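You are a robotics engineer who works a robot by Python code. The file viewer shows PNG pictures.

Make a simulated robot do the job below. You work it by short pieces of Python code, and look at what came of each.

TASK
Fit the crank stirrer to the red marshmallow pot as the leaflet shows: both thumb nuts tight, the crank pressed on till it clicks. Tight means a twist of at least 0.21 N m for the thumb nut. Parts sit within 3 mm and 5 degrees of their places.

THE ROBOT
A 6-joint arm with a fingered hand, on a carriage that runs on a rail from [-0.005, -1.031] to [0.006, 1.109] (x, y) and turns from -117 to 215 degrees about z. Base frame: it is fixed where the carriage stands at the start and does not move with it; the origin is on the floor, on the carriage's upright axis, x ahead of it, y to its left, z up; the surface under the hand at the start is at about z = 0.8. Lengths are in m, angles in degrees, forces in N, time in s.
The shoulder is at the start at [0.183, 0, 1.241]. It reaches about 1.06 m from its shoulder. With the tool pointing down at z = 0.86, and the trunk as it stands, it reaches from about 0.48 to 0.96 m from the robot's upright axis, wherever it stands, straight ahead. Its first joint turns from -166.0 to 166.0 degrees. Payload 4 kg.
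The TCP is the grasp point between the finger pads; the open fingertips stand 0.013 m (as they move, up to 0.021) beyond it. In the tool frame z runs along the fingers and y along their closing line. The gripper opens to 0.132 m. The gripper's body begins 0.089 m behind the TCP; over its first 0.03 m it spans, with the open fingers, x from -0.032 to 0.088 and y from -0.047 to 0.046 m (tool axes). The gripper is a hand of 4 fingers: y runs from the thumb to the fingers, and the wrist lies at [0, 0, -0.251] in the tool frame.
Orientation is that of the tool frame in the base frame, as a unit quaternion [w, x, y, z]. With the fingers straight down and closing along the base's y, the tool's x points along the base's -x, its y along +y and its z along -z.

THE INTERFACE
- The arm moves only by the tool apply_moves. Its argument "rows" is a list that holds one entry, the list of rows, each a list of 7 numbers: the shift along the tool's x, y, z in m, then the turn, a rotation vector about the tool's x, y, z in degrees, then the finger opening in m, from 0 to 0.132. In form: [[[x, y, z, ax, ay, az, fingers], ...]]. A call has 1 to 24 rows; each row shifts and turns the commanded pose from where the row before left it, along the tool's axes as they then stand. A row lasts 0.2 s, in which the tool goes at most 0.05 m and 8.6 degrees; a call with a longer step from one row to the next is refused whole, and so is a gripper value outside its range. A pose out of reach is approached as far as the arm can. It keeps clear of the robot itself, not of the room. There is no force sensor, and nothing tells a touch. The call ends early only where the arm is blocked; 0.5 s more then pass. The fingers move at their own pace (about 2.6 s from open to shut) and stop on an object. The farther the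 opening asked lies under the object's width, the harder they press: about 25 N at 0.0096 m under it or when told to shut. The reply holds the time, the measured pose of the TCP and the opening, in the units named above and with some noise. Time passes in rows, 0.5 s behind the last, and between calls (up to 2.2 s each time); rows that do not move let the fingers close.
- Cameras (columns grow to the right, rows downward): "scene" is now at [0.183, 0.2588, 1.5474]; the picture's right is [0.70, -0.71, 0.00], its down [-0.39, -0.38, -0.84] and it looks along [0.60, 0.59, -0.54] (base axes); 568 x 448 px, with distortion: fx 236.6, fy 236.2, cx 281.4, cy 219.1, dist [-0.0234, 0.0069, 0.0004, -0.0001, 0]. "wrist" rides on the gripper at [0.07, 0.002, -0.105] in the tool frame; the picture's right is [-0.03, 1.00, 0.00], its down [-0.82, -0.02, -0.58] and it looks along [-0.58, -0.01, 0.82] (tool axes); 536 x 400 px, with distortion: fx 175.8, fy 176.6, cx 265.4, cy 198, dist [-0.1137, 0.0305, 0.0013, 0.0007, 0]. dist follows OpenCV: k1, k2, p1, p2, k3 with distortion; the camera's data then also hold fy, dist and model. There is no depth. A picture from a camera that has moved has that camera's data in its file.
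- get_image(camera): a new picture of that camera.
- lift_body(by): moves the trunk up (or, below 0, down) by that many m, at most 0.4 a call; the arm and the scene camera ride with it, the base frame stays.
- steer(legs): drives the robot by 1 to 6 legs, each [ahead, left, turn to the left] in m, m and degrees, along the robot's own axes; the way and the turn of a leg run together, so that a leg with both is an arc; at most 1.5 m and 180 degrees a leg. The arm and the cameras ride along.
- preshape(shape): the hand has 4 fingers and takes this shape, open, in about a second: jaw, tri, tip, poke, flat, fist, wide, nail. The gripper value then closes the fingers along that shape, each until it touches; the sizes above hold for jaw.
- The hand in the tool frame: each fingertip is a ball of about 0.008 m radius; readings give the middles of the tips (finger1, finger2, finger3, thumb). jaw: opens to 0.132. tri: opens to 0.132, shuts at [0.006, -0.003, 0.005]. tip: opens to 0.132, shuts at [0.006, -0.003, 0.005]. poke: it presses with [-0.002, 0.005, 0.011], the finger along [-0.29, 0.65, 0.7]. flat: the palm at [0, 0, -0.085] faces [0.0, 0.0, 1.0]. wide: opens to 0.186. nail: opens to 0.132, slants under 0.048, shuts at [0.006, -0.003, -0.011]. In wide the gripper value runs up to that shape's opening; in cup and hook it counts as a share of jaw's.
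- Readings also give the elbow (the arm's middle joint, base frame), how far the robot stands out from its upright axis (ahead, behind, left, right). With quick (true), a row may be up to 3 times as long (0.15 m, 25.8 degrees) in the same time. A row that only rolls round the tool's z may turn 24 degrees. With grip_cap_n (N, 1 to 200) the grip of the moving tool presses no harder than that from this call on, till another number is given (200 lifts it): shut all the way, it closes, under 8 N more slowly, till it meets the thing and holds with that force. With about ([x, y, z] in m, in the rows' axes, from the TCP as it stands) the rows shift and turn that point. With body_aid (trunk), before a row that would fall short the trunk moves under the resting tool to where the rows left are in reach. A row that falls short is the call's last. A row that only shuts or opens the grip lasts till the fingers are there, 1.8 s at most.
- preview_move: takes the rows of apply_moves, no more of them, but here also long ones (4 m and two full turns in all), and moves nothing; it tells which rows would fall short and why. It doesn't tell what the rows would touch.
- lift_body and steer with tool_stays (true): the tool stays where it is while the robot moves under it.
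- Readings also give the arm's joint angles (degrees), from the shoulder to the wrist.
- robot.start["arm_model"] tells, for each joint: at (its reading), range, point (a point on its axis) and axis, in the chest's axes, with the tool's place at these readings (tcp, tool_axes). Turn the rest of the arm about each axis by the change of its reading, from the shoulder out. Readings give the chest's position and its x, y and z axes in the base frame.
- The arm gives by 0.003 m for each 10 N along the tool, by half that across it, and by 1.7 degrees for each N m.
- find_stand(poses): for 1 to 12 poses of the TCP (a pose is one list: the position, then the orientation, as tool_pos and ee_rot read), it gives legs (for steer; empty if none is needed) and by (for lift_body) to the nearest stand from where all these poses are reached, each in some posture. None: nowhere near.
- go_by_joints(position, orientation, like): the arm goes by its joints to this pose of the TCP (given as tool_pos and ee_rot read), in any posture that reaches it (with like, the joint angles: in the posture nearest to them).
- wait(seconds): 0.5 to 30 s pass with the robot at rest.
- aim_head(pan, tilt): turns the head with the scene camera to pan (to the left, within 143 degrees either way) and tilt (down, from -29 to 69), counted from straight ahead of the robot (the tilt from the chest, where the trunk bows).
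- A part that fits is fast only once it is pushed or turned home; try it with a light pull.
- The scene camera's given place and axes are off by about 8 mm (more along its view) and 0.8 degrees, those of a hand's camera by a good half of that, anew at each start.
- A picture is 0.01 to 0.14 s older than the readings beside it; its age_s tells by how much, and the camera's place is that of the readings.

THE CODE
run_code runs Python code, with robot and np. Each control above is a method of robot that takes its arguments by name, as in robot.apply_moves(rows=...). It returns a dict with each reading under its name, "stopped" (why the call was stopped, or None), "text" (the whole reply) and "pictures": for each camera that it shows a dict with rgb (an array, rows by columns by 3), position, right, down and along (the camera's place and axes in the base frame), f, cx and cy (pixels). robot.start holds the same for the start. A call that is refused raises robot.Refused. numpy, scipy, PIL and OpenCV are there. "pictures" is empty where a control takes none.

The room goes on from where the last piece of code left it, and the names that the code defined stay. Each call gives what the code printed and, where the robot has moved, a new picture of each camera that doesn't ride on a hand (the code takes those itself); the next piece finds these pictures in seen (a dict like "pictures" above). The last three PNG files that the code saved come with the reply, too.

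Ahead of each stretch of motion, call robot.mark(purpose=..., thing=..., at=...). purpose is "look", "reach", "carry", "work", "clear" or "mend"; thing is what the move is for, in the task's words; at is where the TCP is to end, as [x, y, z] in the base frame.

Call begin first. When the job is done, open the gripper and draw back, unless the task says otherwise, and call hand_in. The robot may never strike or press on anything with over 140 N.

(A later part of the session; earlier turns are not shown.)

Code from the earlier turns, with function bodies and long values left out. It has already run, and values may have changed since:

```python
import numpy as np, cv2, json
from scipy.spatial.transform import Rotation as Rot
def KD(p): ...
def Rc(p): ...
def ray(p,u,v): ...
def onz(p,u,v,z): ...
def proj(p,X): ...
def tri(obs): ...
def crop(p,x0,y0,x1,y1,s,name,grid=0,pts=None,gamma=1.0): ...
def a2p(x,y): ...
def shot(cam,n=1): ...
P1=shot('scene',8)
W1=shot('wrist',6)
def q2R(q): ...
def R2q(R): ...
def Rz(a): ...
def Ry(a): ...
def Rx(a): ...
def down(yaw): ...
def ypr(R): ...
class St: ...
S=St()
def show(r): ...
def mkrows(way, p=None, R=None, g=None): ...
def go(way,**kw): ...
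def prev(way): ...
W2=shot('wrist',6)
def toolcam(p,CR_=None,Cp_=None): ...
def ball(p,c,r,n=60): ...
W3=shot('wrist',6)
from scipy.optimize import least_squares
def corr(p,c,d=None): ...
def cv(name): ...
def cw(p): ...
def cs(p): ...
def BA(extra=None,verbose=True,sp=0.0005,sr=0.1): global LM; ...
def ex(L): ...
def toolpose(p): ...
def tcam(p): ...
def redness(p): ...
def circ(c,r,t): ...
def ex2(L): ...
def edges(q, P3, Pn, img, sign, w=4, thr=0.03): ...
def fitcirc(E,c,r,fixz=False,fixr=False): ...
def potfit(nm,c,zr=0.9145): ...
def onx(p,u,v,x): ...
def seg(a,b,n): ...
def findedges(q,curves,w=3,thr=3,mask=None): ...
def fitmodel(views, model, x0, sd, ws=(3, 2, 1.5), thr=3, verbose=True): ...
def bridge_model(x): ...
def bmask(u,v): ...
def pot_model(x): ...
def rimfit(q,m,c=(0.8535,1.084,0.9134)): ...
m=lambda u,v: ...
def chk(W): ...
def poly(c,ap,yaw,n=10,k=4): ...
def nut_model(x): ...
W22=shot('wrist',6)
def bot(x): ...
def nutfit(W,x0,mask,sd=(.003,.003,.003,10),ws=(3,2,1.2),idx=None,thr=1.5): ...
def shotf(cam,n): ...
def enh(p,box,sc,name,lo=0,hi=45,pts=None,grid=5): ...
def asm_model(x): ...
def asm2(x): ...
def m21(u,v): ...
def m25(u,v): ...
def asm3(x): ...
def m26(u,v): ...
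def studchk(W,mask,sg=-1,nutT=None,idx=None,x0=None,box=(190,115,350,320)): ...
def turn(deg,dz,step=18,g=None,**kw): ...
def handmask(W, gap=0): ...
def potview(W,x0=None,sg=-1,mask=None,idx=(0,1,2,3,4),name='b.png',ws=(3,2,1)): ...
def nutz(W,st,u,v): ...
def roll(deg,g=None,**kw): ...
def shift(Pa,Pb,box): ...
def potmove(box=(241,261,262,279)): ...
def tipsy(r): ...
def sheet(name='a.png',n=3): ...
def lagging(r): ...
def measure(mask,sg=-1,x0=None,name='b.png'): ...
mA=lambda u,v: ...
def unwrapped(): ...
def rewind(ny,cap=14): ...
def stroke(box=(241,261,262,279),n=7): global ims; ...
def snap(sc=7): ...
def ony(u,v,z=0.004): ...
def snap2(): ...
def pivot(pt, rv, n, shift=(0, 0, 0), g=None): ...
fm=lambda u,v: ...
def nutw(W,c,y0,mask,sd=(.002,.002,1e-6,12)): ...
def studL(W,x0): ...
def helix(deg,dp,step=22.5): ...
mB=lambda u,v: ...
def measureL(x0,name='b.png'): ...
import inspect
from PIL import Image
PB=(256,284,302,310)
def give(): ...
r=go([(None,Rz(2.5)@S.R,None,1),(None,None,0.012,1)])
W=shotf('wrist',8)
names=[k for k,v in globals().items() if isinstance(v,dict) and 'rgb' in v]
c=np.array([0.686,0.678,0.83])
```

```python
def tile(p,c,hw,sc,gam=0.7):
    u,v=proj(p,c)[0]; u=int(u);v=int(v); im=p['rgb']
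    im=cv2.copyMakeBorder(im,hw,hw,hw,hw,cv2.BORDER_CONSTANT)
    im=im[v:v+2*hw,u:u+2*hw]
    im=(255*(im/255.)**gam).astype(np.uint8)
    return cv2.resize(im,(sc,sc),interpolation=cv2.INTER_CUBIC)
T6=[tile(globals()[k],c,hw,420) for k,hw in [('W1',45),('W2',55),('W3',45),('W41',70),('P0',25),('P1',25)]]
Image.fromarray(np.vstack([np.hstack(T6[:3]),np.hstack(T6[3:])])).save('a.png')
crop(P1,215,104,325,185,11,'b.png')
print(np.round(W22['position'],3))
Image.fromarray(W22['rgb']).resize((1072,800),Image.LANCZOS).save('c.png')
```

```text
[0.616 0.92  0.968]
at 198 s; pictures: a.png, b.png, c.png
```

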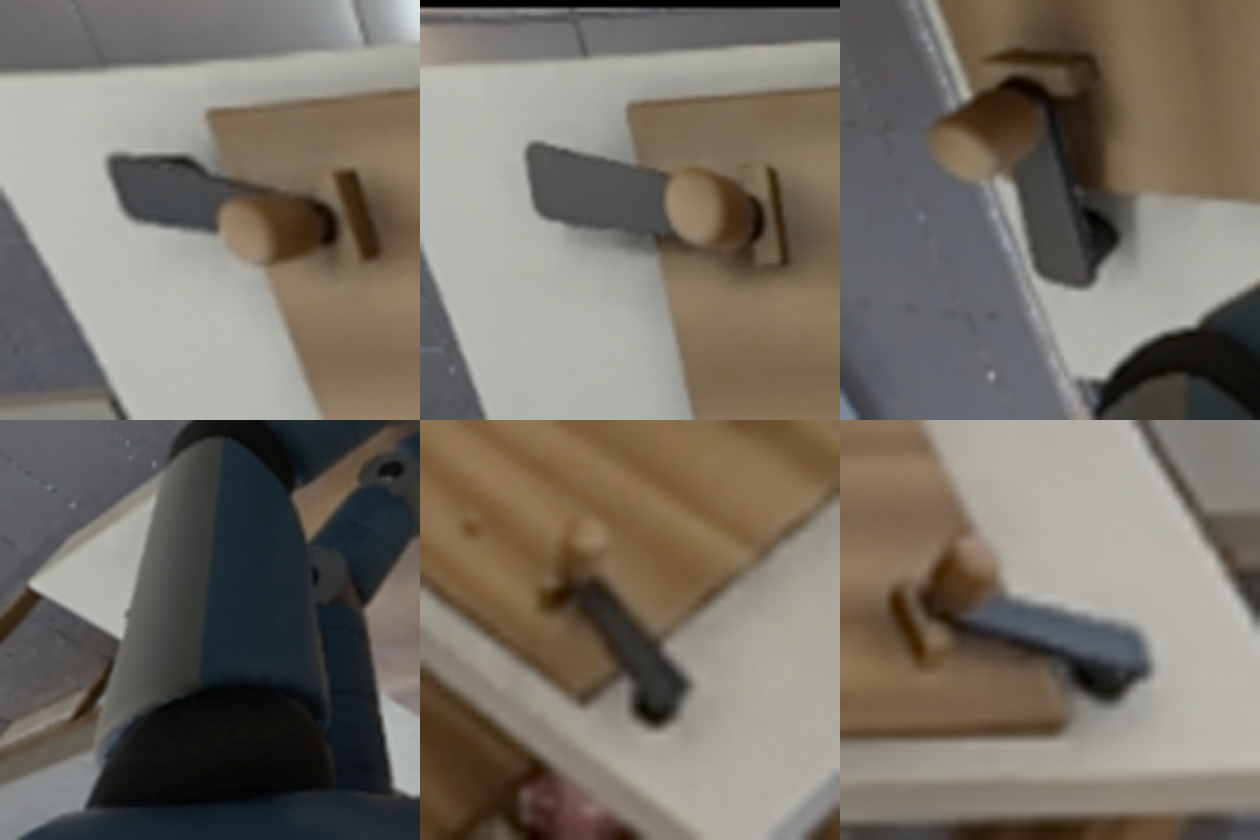

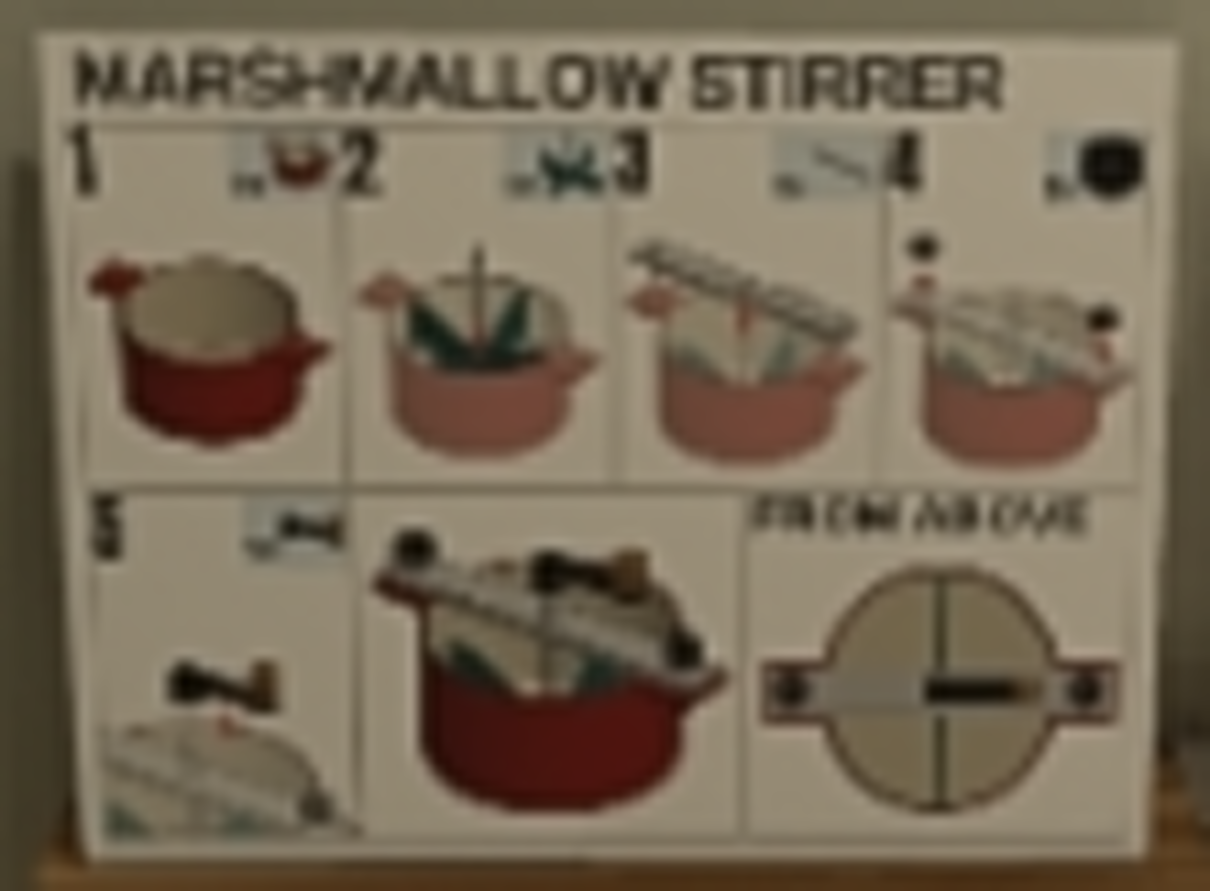

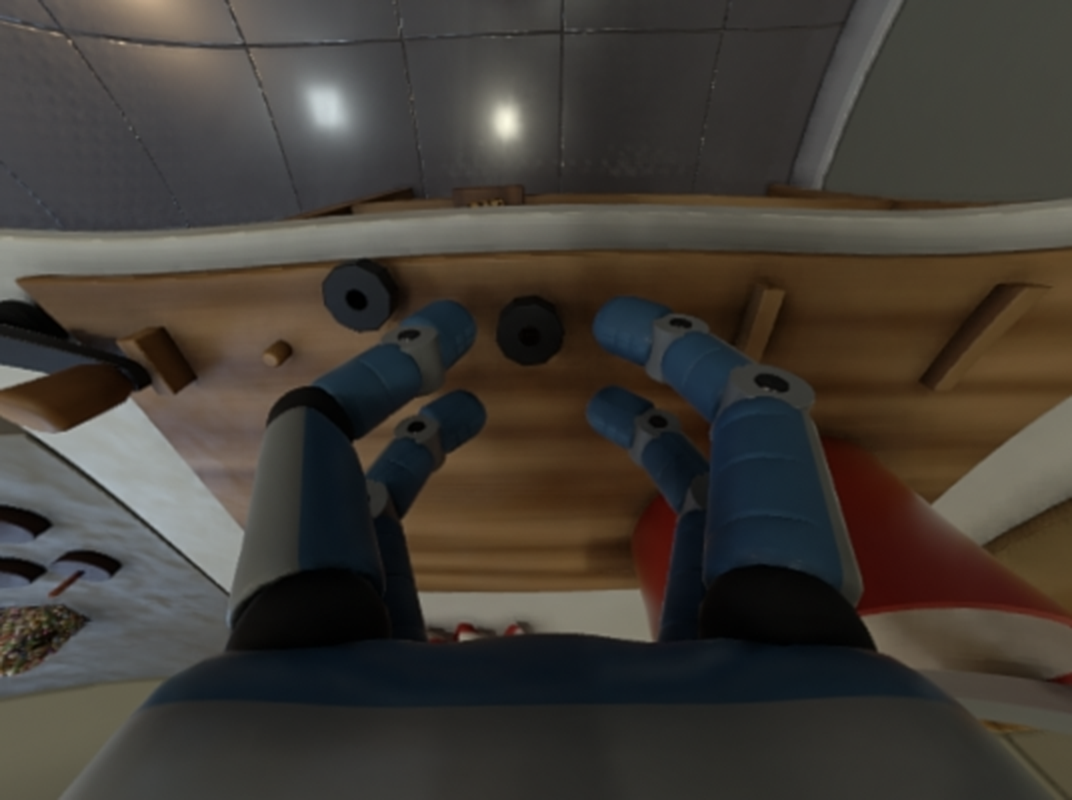

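```python
y0=unwrapped(); y1=-283.0
p0=S.p.copy(); pc=np.array([0.683,0.668,0.905])
def bez(P,t):
    P=[np.array(p,float) for p in P]
    while len(P)>1: P=[(1-t)*a+t*b for a,b in zip(P[:-1],P[1:])]
    return P[0]
way=[(p0+[0,0,0.004],None,0.046,1),(p0+[0,0,0.02],None,None,1),(p0+[0,0,0.05],None,None,1)]
N=20
CP=[p0+[0,0,0.05],p0+[-0.02,-0.02,0.16],pc+[0.02,0.06,0.16],pc]
for i in range(1,N+1):
    t=i/N; way.append((bez(CP,t),down(y0+(y1-y0)*t),None,1))
for w_ in way: print(np.round(w_[0],3),end=' ')
rows,_,_,_=mkrows(way); print(np.max([np.linalg.norm(r_[:3]) for r_ in rows]),np.max([np.linalg.norm(r_[3:6]) for r_ in rows]))
prev(way)
```

```text
[0.854 1.206 0.946] [0.854 1.206 0.962] [0.854 1.206 0.992] [0.85  1.2   1.008] [0.845 1.188 1.021] [0.838 1.171 1.032] [0.831 1.149 1.041] [0.822 1.122 1.048] [0.812 1.093 1.052] [0.802 1.06  1.055] [0.791 1.026 1.055] [0.78  0.989 1.054] [0.769 0.952 1.05 ] [0.757 0.915 1.044] [0.746 0.878 1.037] [0.735 0.842 1.027] [0.725 0.807 1.015] [0.715 0.775 1.002] [0.707 0.745 0.986] [0.699 0.719 0.969] [0.692 0.697 0.949] [0.687 0.68  0.928] [0.683 0.668 0.905] 0.03951154650977764 6.817462501129834
every row is in reach
fingertips at the last pose, as now bent (base frame): [[0.668, 0.653, 0.898], [0.676, 0.688, 0.897], [0.703, 0.682, 0.898], [0.695, 0.646, 0.898]]
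at 198 s; pictures: scene
```

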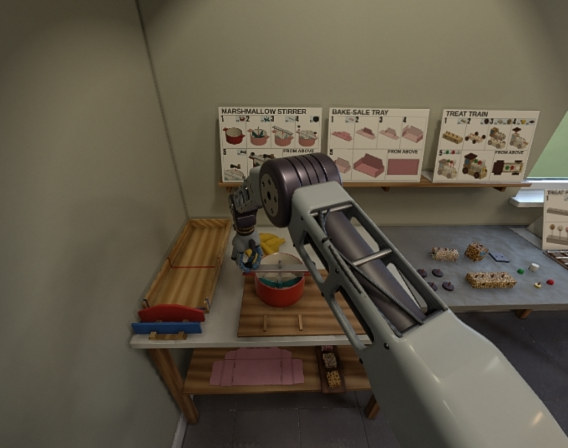

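```python
r=go(way[:3]); W50=shotf('wrist',6); potmove(PB)
robot.mark(purpose='reach',thing='crank',at=[0.683,0.668,0.826])
r=go(way[3:]); W51=shotf('wrist',10)
Image.fromarray(W50['rgb']).resize((1072,800),Image.LANCZOS).save('a.png')
Image.fromarray(W51['rgb']).resize((1072,800),Image.LANCZOS).save('b.png')
```

```text
t 199.2 pos [0.8533, 1.2062, 0.988] err mm [-0.8 -0.3 -4.4] ypr [-146.39   -0.08    0.14] cmd [-146.65    0.     -0.  ] open 0.0458 stop None
   j [-25.1, 61.2, 0.0, 61.8, 0.1, 57.1, 80.5] tips [[0.0188, 0.0313, 0.0051], [-0.0176, 0.0312, 0.0061], [-0.0184, -0.031, 0.0052], [0.0189, -0.0307, 0.0052]]
   pot shift px [ 0.02 -0.02] 0.987
t 203.6 pos [0.6838, 0.668, 0.9031] err mm [ 0.8  0.  -1.9] ypr [76.93  0.09 -0.07] cmd [77.  0. -0.] open 0.0457 stop None
   j [24.8, 50.9, 0.0, 103.7, -0.3, 25.4, 167.5] tips [[0.0188, 0.0313, 0.0051], [-0.0176, 0.0312, 0.0061], [-0.0184, -0.031, 0.0052], [0.0189, -0.0307, 0.0052]]
at 204 s; pictures: scene, a.png, b.png
```

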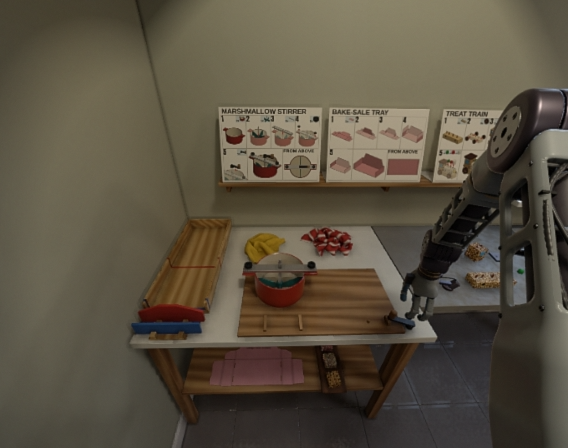

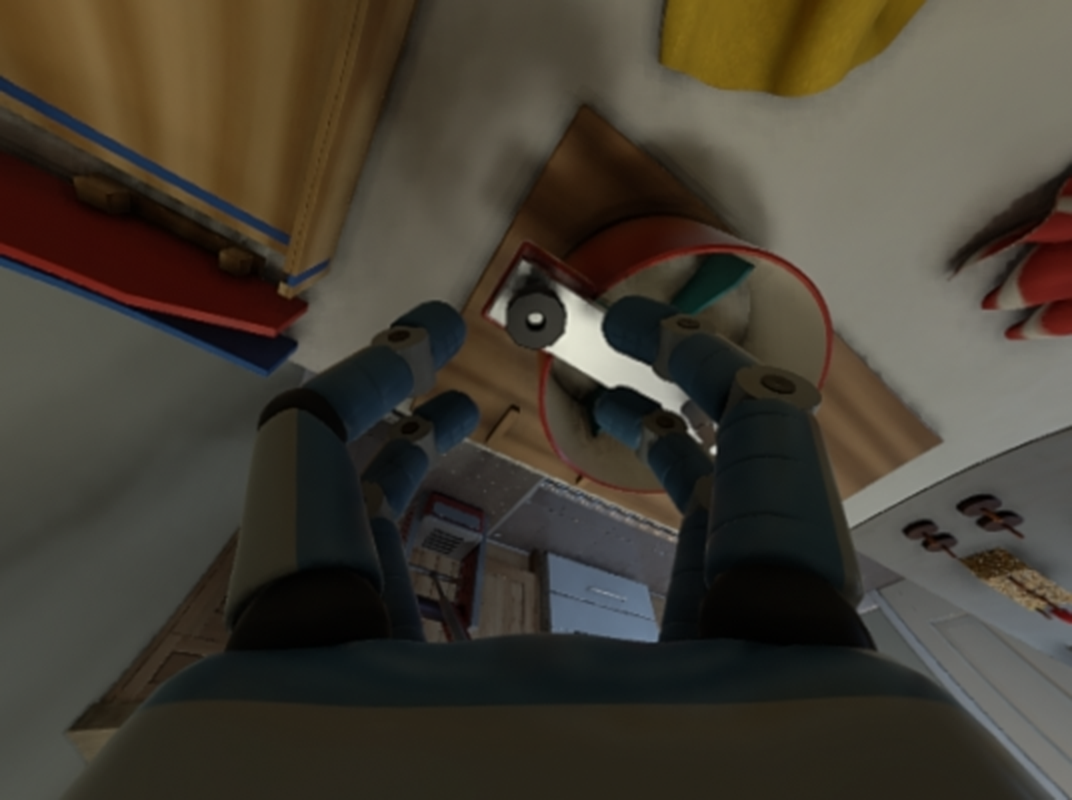

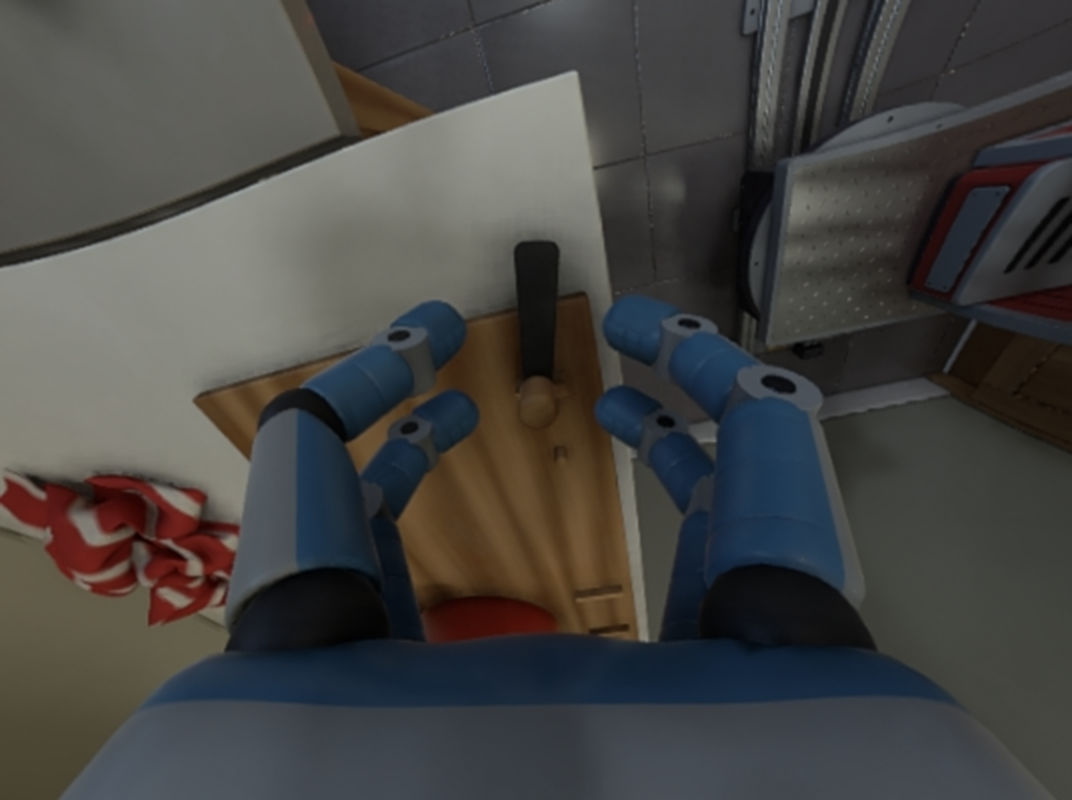

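```python
enh(W51,(230,105,310,225),9,'a.png',0,140)
u,v=proj(cw(W2),[0.686,0.678,0.83])[0]; enh(W2,(110,5,215,75),11,'b.png',20,190)
enh(W3,(80,130,150,205),13,'c.png',20,190)
```

```text
at 204 s; pictures: a.png, b.png, c.png
```

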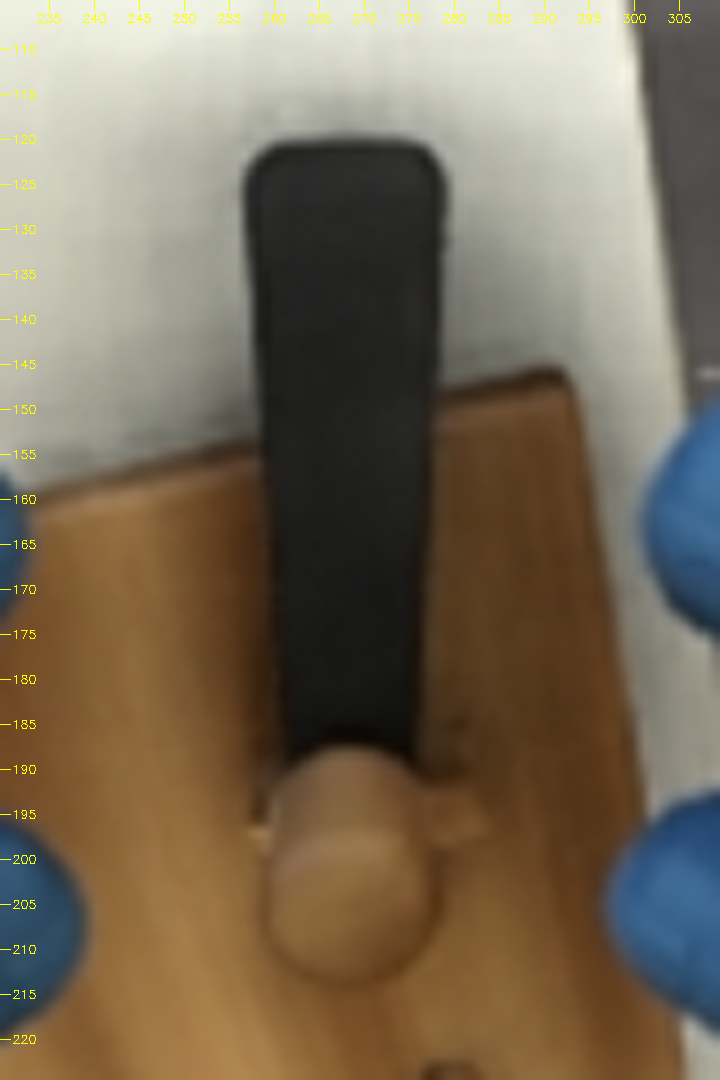

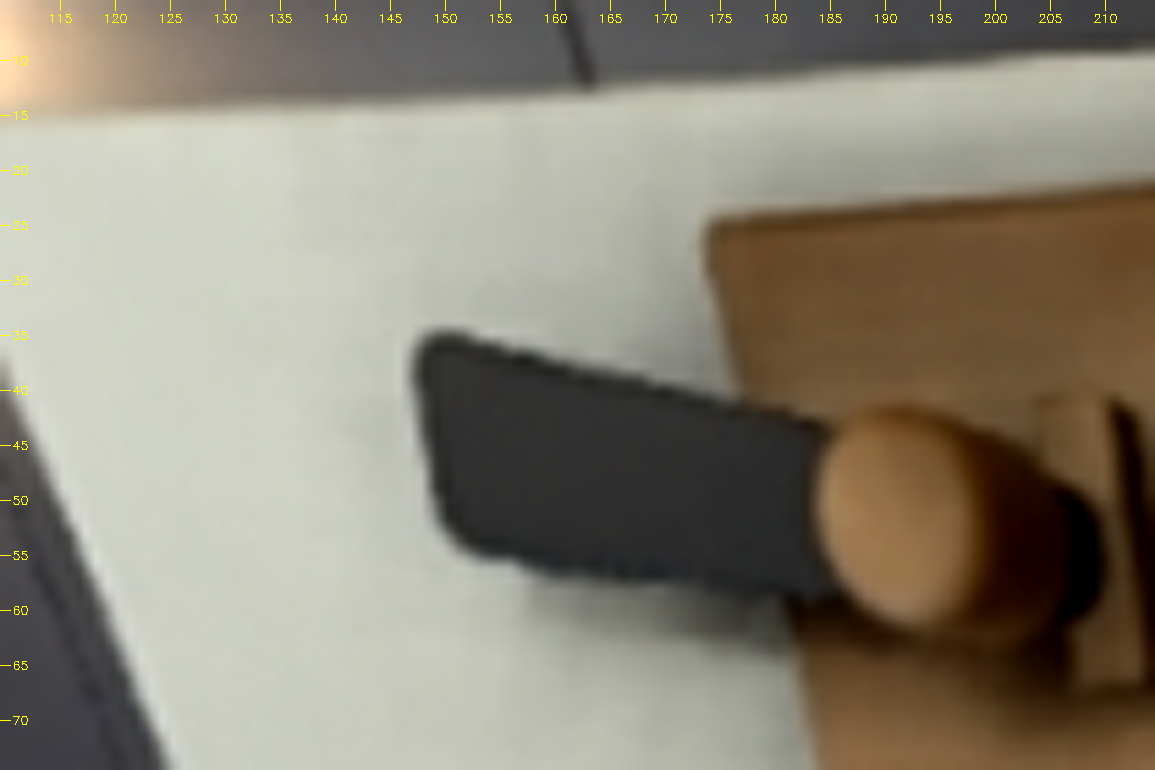

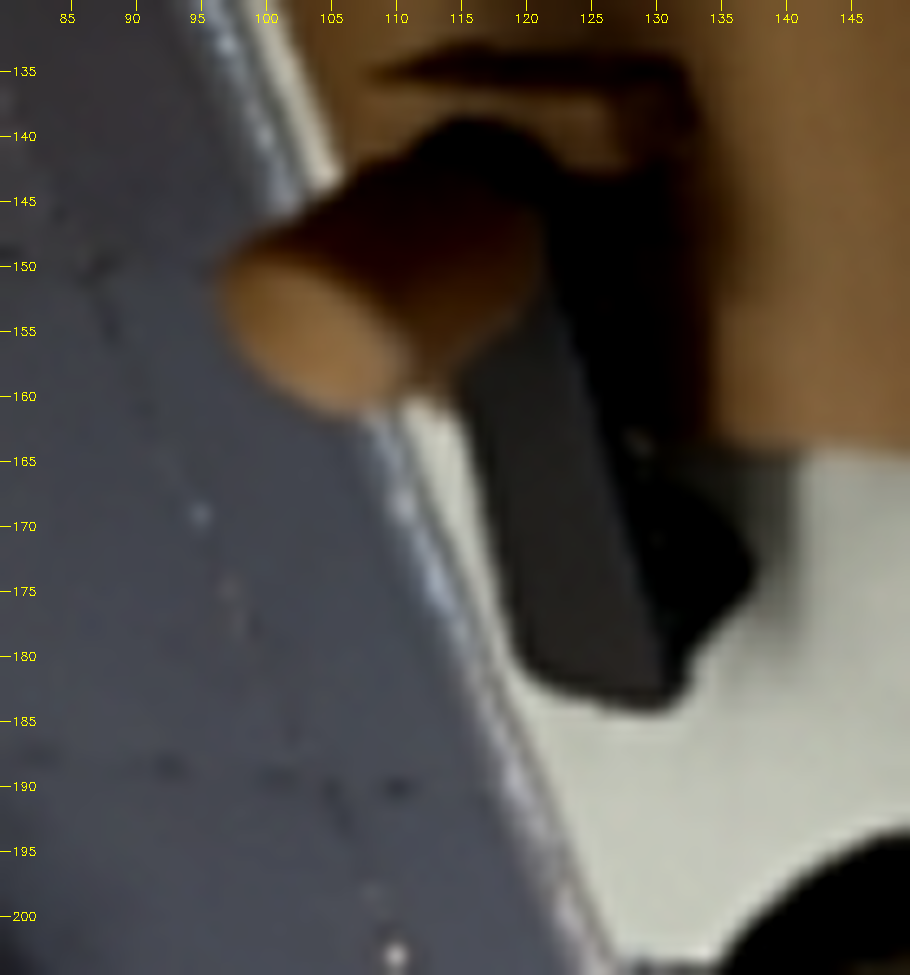

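```python
enh(W1,(65,60,155,120),12,'a.png',10,190)
im=(255*(np.clip(W22['rgb']/170.,0,1))**0.55).astype(np.uint8); crop(im,0,130,110,225,10,'b.png',grid=5)
im=(255*(np.clip(W3['rgb']/170.,0,1))**0.5).astype(np.uint8); crop(im,85,128,150,195,14,'c.png',grid=5)
```

```text
at 204 s; pictures: a.png, b.png, c.png
```

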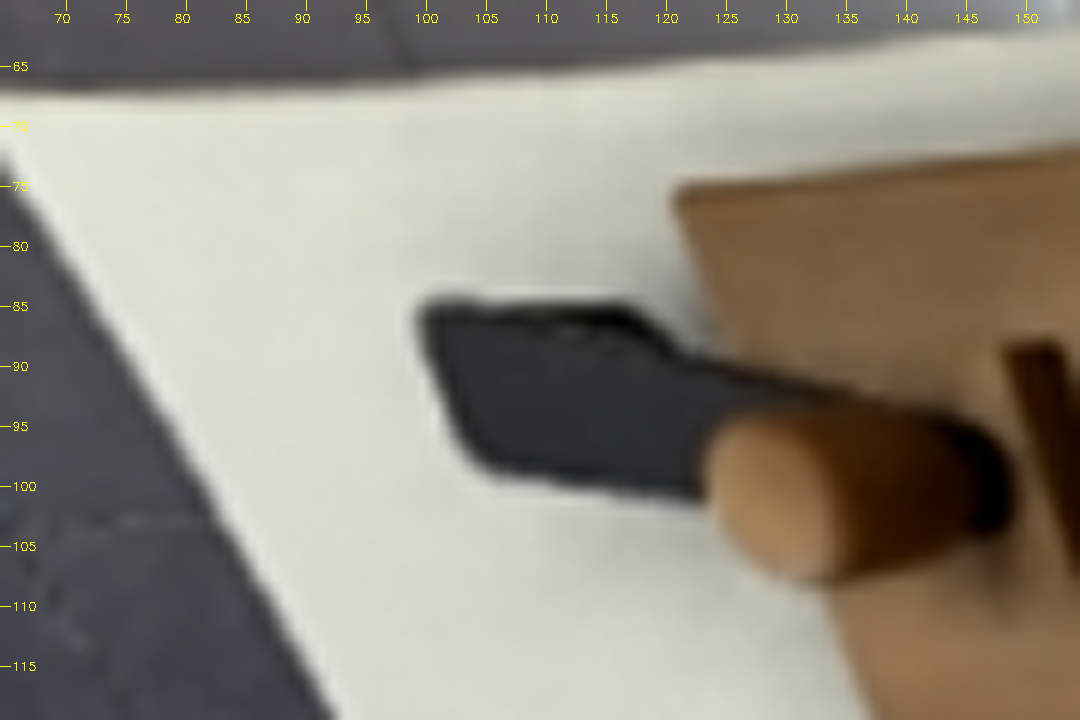

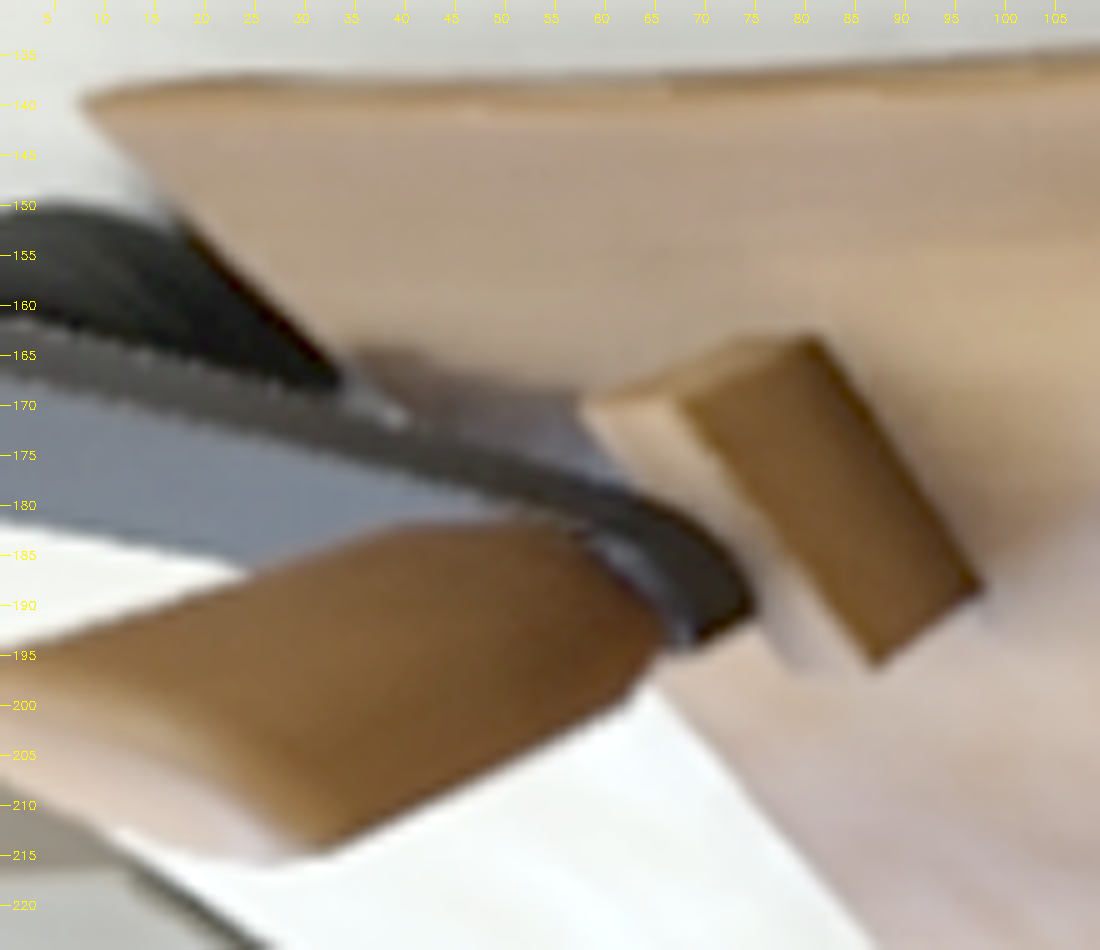

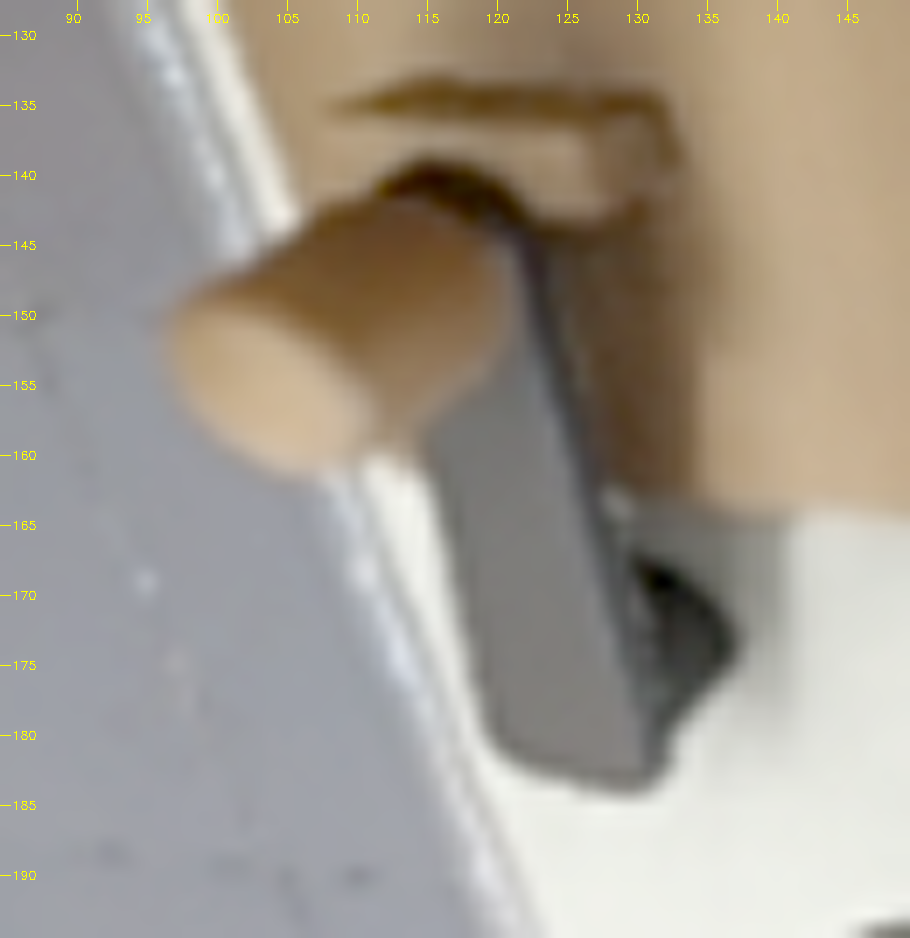

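```python
from scipy.spatial import ConvexHull
def cvt(x0,y0,s,L): return np.array([[x0+X/s-0.5,y0+Y/s-0.5] for X,Y in L])
def crankparts(d):
    e,w1,w2,L,e2,rc,t,rh,hh,rk,hk=d
    a=np.linspace(0,np.pi/2,6)
    c1=np.c_[-e+rc-rc*np.cos(a),w1-rc+rc*np.sin(a)]
    b=np.linspace(np.pi/2,0,8); c2=np.c_[L+e2-w2+w2*np.cos(b),w2*np.sin(b)]
    h=np.vstack([c1,c2]); o=np.vstack([h,h[::-1]*[1,-1]])
    top=np.c_[o,np.zeros(len(o))]; arm=np.vstack([top,top-[0,0,t]])
    T=np.linspace(0,2*np.pi,40,endpoint=False)
    hub=np.vstack([circ([0,0,-t],rh,T),circ([0,0,-t-hh],rh,T)])
    knob=np.vstack([circ([L,0,0.0005],rk*0.8,T),circ([L,0,0.006],rk,T),circ([L,0,hk-0.002],rk,T),circ([L,0,hk],rk-0.002,T)])
    return dict(top=top,arm=arm,hub=hub,knob=knob)
def hulld(P,pts):
    eq=ConvexHull(P).equations; return (pts@eq[:,:2].T+eq[:,2]).max(1)
def crankpose(x): return x[:3],Rz(x[3])@Ry(x[4])@Rx(x[5])
OB=[(cw(W51),dict(arm=cvt(230,105,9,[(245,190),(250,300),(258,420),(268,560),(280,720),(300,141),(350,140),(400,141),(446,195),(442,300),(435,420),(427,560),(418,720),(257,155),(434,155)]),
      knob=cvt(230,105,9,[(262,880),(441,880),(350,986),(290,955),(410,957),(350,745)]))),
 (cw(W2),dict(arm=cvt(110,5,11,[(413,380),(424,450),(437,515),(480,551),(600,573),(700,587),(780,595),(450,331),(550,357),(650,380),(750,403),(820,420),(1104,560),(1085,500),(1085,610)]),
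      knob=cvt(110,5,11,[(817,510),(900,407),(930,630),(1000,440)]))),
 (cw(W1),dict(arm=cvt(65,60,12,[(418,320),(440,390),(465,455),(520,480),(620,492),(690,501),(440,298),(720,362),(800,380),(1014,490)]),hub=cvt(65,60,12,[(560,301),(625,303),(660,325)]),
      knob=cvt(65,60,12,[(705,480),(760,415),(820,584),(900,570),(880,405)]))),
 (cw(W3),dict(arm=cvt(85,128,14,[(432,500),(455,610),(482,715),(520,767),(580,787),(630,797),(672,755),(430,158),(520,205)]),top=cvt(85,128,14,[(530,350),(575,500),(620,660)]),
      hub=cvt(85,128,14,[(740,640),(715,680),(690,715),(700,590),(660,562)]),knob=cvt(85,128,14,[(165,330),(300,475),(240,270),(310,225),(215,425)]))),
 (cw(W22),dict(arm=cvt(0,130,10,[(5,321),(200,365),(400,426),(600,485),(700,535),(752,600),(700,648),(5,521),(120,545),(240,572)]),top=cvt(0,130,10,[(5,376),(200,420),(400,475),(480,497)]),
      hub=cvt(0,130,10,[(5,209),(60,202),(130,210),(175,228)]),knob=cvt(0,130,10,[(5,646),(200,585),(380,525),(330,852),(480,778),(620,708),(250,866),(120,830)])))]
xc0=np.r_[0.680,0.652,0.827,77,0,0, .011,.011,.009,.065,.009,.004,.006,.011,.02,.0095,.035, np.zeros(10)]
sdc=np.r_[[.01]*3,5,5,5,[.005]*11,[0.3]*2,[0.6]*8]
def fc(y):
    x=xc0+y*sdc; p,R=crankpose(x); parts=crankparts(x[6:17]); res=[y*0.25]
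    for i,(q,O) in enumerate(OB):
        for k,pts in O.items(): res.append(hulld(proj(q,parts[k]@R.T+p)+x[17+2*i:19+2*i],pts))
    return np.concatenate(res)
sol=least_squares(fc,np.zeros(len(xc0)),loss='soft_l1',f_scale=0.3); xc=xc0+sol.x*sdc
cov=np.linalg.inv(sol.jac.T@sol.jac)*0.25**2; se=np.sqrt(np.diag(cov))*sdc
print('pose',xc[:6].round(4),se[:6].round(4))
for n_,v_,s_ in zip('e w1 w2 L e2 rc t rh hh rk hk'.split(),xc[6:17],se[6:17]): print(n_,round(v_*1e3,1),round(s_*1e3,1))
print(xc[17:].round(2),np.median(abs(sol.fun[len(xc0):])))
```

```text
pose [ 0.6773  0.6486  0.8252 76.5132 -8.8017  1.5347] [0.0007 0.0008 0.0007 0.1532 0.237  0.3746]
e 10.9 0.7
w1 11.3 0.1
w2 8.4 0.2
L 70.2 0.7
e2 9.5 0.3
rc 4.9 0.5
t 5.7 0.3
rh 11.1 0.3
hh 17.7 0.6
rk 10.4 0.1
hk 30.2 0.3
[ 1.6  -0.36  0.43  1.07  0.55  1.62 -0.14 -0.54 -0.29  1.58] 0.13943703968318388
at 204 s; pictures: none, as the robot has not moved
```

```python
xg=xc.copy(); xg[4]=-8.6; xg[5]=1.9
pk,Rk=crankpose(xg)
Rg=Rk@np.diag([-1.,1,-1]); pg=pk+Rk@[0.016,0,0.002]
print(pg,ypr(Rg))
way=[(pg-Rg[:,2]*0.03,Rg,None,4),(pg,Rg,None,3)]
prev(way)
am=robot.start['arm_model']; print(am)
print(S.last.keys())
```

```text
[0.681  0.6637 0.8296] [76.6676 -0.1498  8.8046]
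every row is in reach
fingertips at the last pose, as now bent (base frame): [[0.649, 0.654, 0.821], [0.657, 0.689, 0.825], [0.718, 0.675, 0.824], [0.709, 0.639, 0.819]]
{'at': [-3.18, 35.75, 0.0, 102.49, -0.01, 41.76, -86.83], 'range': [[-164.0, 164.0], [-84.0, 118.0], [0.0, 0.0], [2.0, 147.0], [-164.0, 164.0], [-115.0, 115.0], [-172.0, 172.0]], 'point': [[0.0, 0.0, -0.1625], [0.0, 0.0, 0.0], [0.0742, 0.0041, 0.1032], [0.2798, 0.0155, 0.3207], [0.3896, 0.0216, 0.2576], [0.5596, 0.0311, 0.0669], [0.5596, 0.031, -0.0031]], 'axis': [[0.0, 0.0, -1.0], [-0.0554, 0.9985, 0.0], [0.0, 0.0, 0.0], [-0.0554, 0.9985, 0.0], [0.665, 0.0369, -0.7459], [-0.0555, 0.9985, -0.0001], [0.0, -0.0001, -1.0]], 'slides': [False, False, False, False, False, False, False], 'tcp': [0.5596, 0.031, -0.1844], 'tool_axes': [[-1.0, -0.0001, 0.0], [-0.0001, 1.0, -0.0001], [0.0, -0.0001, -1.0]]}
dict_keys(['stopped', 'text', 't', 'tool_pos', 'ee_rot', 'opening', 'shape', 'fingertips', 'joint angles', 'elbow', "joints allow a turn about the tool's z of", 'trunk travel left (down, up)', 'robot x, y, heading', 'stands out', 'chest position', 'chest axes', 'head pan, tilt', 'pictures'])
at 204 s; pictures: scene
```

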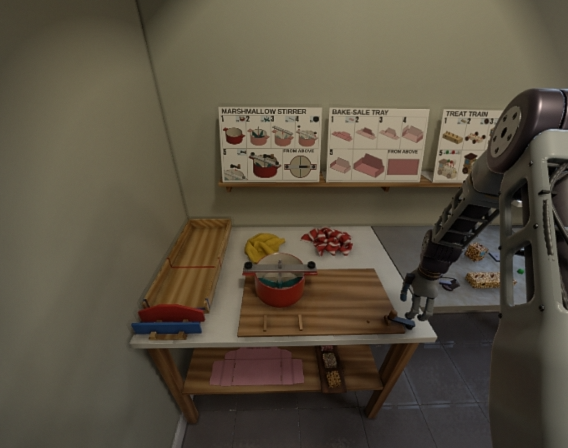

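```python
robot.mark(purpose='reach',thing='crank',at=[float(v) for v in pg])
r=go([(pg-Rg[:,2]*0.025,Rg,0.042,4)]); W52=shotf('wrist',10)
q=cw(W52); pk,Rk=crankpose(xc); parts=crankparts(xc[6:17])
enh(W52,(220,95,320,265),6,'a.png',0,140,pts=proj(q,np.vstack([parts['top'],parts['knob'][80:]])@Rk.T+pk))
enh(W52,(220,95,320,265),6,'b.png',0,140)
```

```text
t 204.8 pos [0.6828, 0.6593, 0.8515] err mm [ 1.9 -0.5 -2.8] ypr [77.24 -0.31  8.62] cmd [76.67 -0.15  8.8 ] open 0.0408 stop None
   j [29.1, 58.6, 0.0, 97.7, 15.9, 28.9, 148.6] tips [[0.0181, 0.0274, 0.0049], [-0.0181, 0.0279, 0.0053], [-0.0175, -0.028, 0.005], [0.0197, -0.0282, 0.0047]]
at 205 s; pictures: scene, a.png, b.png
```

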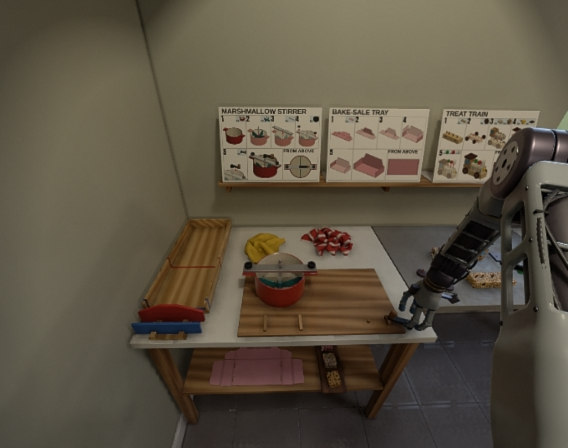

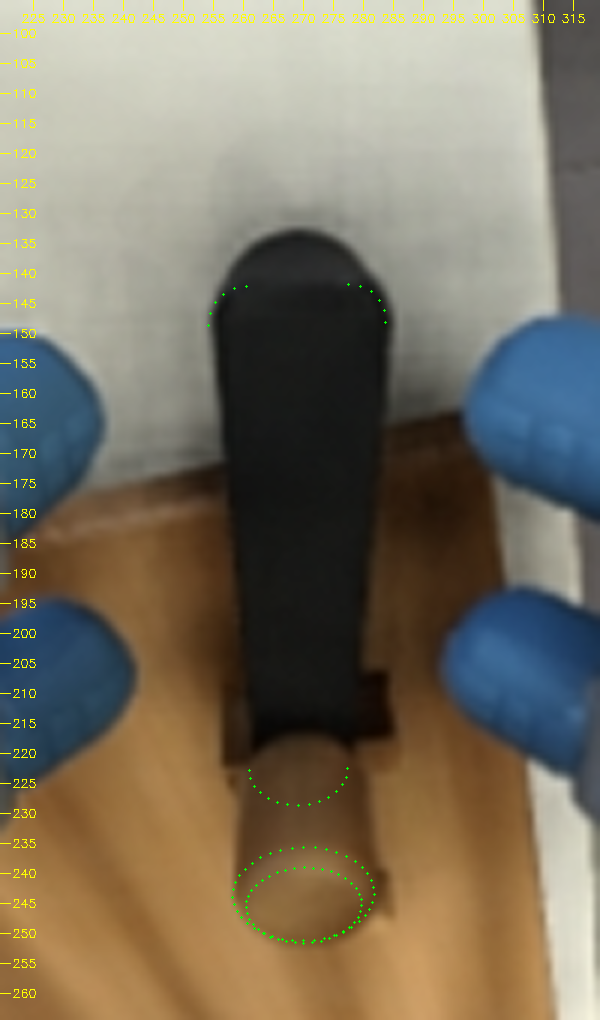

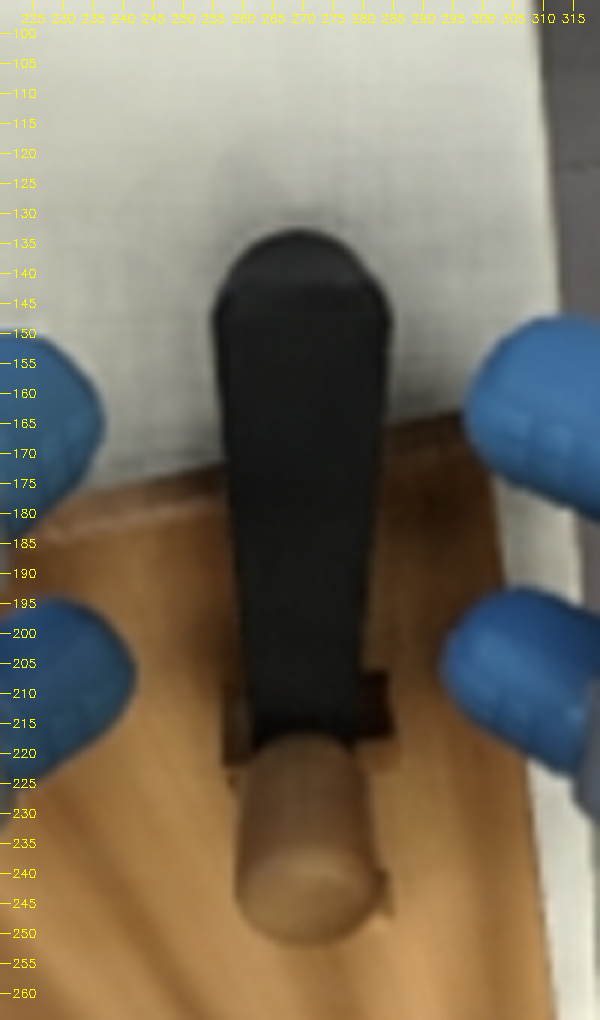

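```python
from scipy.ndimage import map_coordinates, gaussian_filter
def refine(W,pts,nrm,w=2.0):
    g=gaussian_filter(W.get('f32',W['rgb']).astype(float),(0.4,0.4,0)); out=[]
    for p_,n_ in zip(pts,nrm):
        s=np.arange(-w,w+0.01,0.1); P=p_+s[:,None]*n_
        v=np.array([map_coordinates(g[...,c_],[P[:,1],P[:,0]],order=3,mode='nearest') for c_ in range(3)])
        gr=np.linalg.norm(np.gradient(v,axis=1),axis=0); i=gr.argmax()
        out.append(P[i] if 0<i<len(s)-1 else [np.nan,np.nan])
    return np.array(out)
def outline(P,step=1.5):
    H=P[ConvexHull(P).vertices]; H=np.vstack([H,H[:1]]); d=np.r_[0,np.cumsum(np.linalg.norm(np.diff(H,axis=0),axis=1))]
    s=np.arange(0,d[-1],step); pts=np.c_[np.interp(s,d,H[:,0]),np.interp(s,d,H[:,1])]
    t=np.roll(pts,-1,0)-np.roll(pts,1,0); t/=np.linalg.norm(t,axis=1)[:,None]
    return pts,np.c_[t[:,1],-t[:,0]]
def crankedges(W,q,x,masks,w=2.0,sh=(0,0)):
    p,R=crankpose(x); parts=crankparts(x[6:17]); PP={k:proj(q,v@R.T+p)+sh for k,v in parts.items()}; O={}
    for k,m in masks.items():
        pts,n=outline(PP[k]); ok=np.array([m(u,v) for u,v in pts])
        for k2 in ['arm','hub','knob']:
            if k2!=k and k!='top' and not (k=='knob'): ok&=hulld(PP[k2],pts)>0.3
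        e=refine(W,pts[ok],n[ok],w); O[k]=e[~np.isnan(e[:,0])]
    return O
O52=crankedges(W52,cw(W52),xc,dict(arm=lambda u,v:v<204,hub=lambda u,v:v<142,knob=lambda u,v:v>224 and (u<278 or v<238),top=lambda u,v:v<143 and 262<u<277))
O51=crankedges(W51,cw(W51),xc,dict(arm=lambda u,v:v<186,knob=lambda u,v:v>200),sh=xc[17:19])
OB[0]=(cw(W51),O51)
OB=OB[:5]+[(cw(W52),O52)]
xc0=np.r_[xc[:17],np.zeros(12)]; sdc=np.r_[[.01]*3,5,5,5,[.005]*11,[0.5]*2,[0.6]*8,[0.3]*2]
sol=least_squares(fc,np.zeros(len(xc0)),loss='soft_l1',f_scale=0.3); xc=xc0+sol.x*sdc
cov=np.linalg.inv(sol.jac.T@sol.jac)*0.25**2; se=np.sqrt(np.diag(cov))*sdc
print('pose',xc[:6].round(4),se[:6].round(4))
for n_,v_,s_ in zip('e w1 w2 L e2 rc t rh hh rk hk'.split(),xc[6:17],se[6:17]): print(n_,round(v_*1e3,1),round(s_*1e3,1))
print(xc[17:].round(2),np.median(abs(sol.fun[len(xc0):])))
def cranktool(W,xinit,masks,sd=(.003,.003,.003,3,3,3),dims=None,ws=(2.5,1.5)):
    # crank pose in the tool frame: p, R
    T=tcam(W); dims=xc[6:17] if dims is None else dims; parts=crankparts(dims)
    x=np.r_[xinit[:6],dims]; x0=x.copy(); sd=np.array(sd,float)
    for w in ws:
        O=crankedges(W,T,x,masks,w)
        def f(y):
            p,R=crankpose(x0[:6]+y*sd); return np.concatenate([y*0.25]+[hulld(proj(T,parts[k]@R.T+p),e) for k,e in O.items() if len(e)])
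        s=least_squares(f,(x[:6]-x0[:6])/sd,loss='cauchy',f_scale=0.3); x[:6]=x0[:6]+s.x*sd
    print('n',len(s.fun),'med',np.median(abs(s.fun)).round(3),'se',(np.sqrt(np.diag(np.linalg.inv(s.jac.T@s.jac)))*0.25*sd*[1e3,1e3,1e3,1,1,1]).round(2))
    return x,O
a,b=toolpose(W52); pk,Rk=crankpose(xc)
xt=np.r_[b.T@(pk-a),Rot.from_matrix(b.T@Rk).as_euler('ZYX',degrees=True)]; print(xt)
xt,O=cranktool(W52,xt,dict(arm=lambda u,v:v<204,hub=lambda u,v:v<142,knob=lambda u,v:v>224 and (u<278 or v<238),top=lambda u,v:v<143 and 262<u<277)); print(xt[:6])
enh(W52,(220,95,320,265),6,'a.png',0,140,pts=np.vstack(list(O.values())))
```

```text
pose [ 0.6773  0.6474  0.8251 76.3577 -8.8249  1.326 ] [0.0004 0.0003 0.0004 0.0946 0.2188 0.1984]
e 10.3 0.2
w1 11.6 0.0
w2 8.4 0.1
L 71.0 0.3
e2 9.3 0.3
rc 5.4 0.2
t 5.7 0.2
rh 11.1 0.2
hh 17.8 0.3
rk 10.7 0.1
hk 30.3 0.3
[ 1.99  0.06  0.75  0.83  0.8   1.41 -0.34 -0.86 -0.06  1.29  1.19  0.5 ] 0.1570658988003686
[   0.0168    0.0022    0.0258 -179.3935    0.2751  179.3756]
n 157 med 0.106 se [0.07 0.04 0.22 0.09 0.2  0.27]
[   0.0166    0.0031    0.0253 -179.5816    0.3755  179.7121]
at 205 s; pictures: a.png
```

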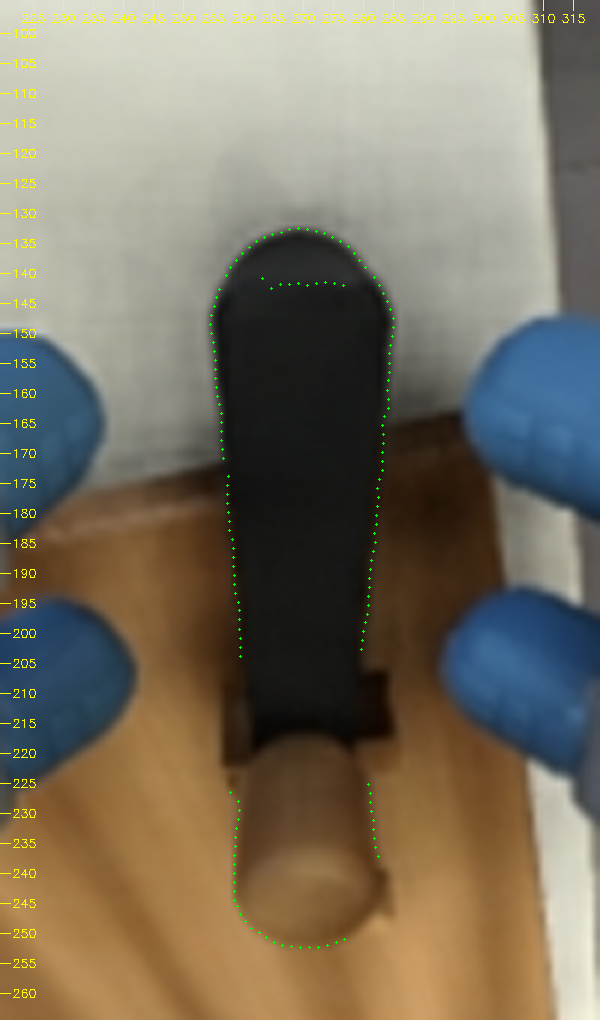

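```python
r=go([(S.p+S.R@[0.0005,0.0022,0.0225],None,0.038,4)]); W53=shotf('wrist',10)
x1=xt.copy(); x1[:3]=[0.016,0.0005,0.0025]
MK=dict(arm=lambda u,v:v<228,hub=lambda u,v:v<170,knob=lambda u,v:v>248)
x1,O=cranktool(W53,x1,MK,ws=(3,2,1.5)); print(x1[:6])
enh(W53,(220,125,320,295),6,'a.png',0,140,pts=np.vstack(list(O.values())))
```

```text
t 206.1 pos [0.6804, 0.6636, 0.8304] err mm [ 1.7  0.3 -1.7] ypr [77.07 -0.32  8.62] cmd [76.67 -0.15  8.8 ] open 0.0386 stop None
   j [28.9, 60.8, 0.0, 97.3, 17.0, 27.0, 147.6] tips [[0.0182, 0.0272, 0.0054], [-0.0183, 0.027, 0.0053], [-0.0185, -0.0275, 0.0051], [0.0188, -0.0269, 0.0042]]
n 177 med 0.123 se [0.08 0.04 0.27 0.09 0.27 0.23]
[   0.0161    0.0003    0.0023 -179.7808   -1.0297  179.8017]
at 206 s; pictures: scene, a.png
```

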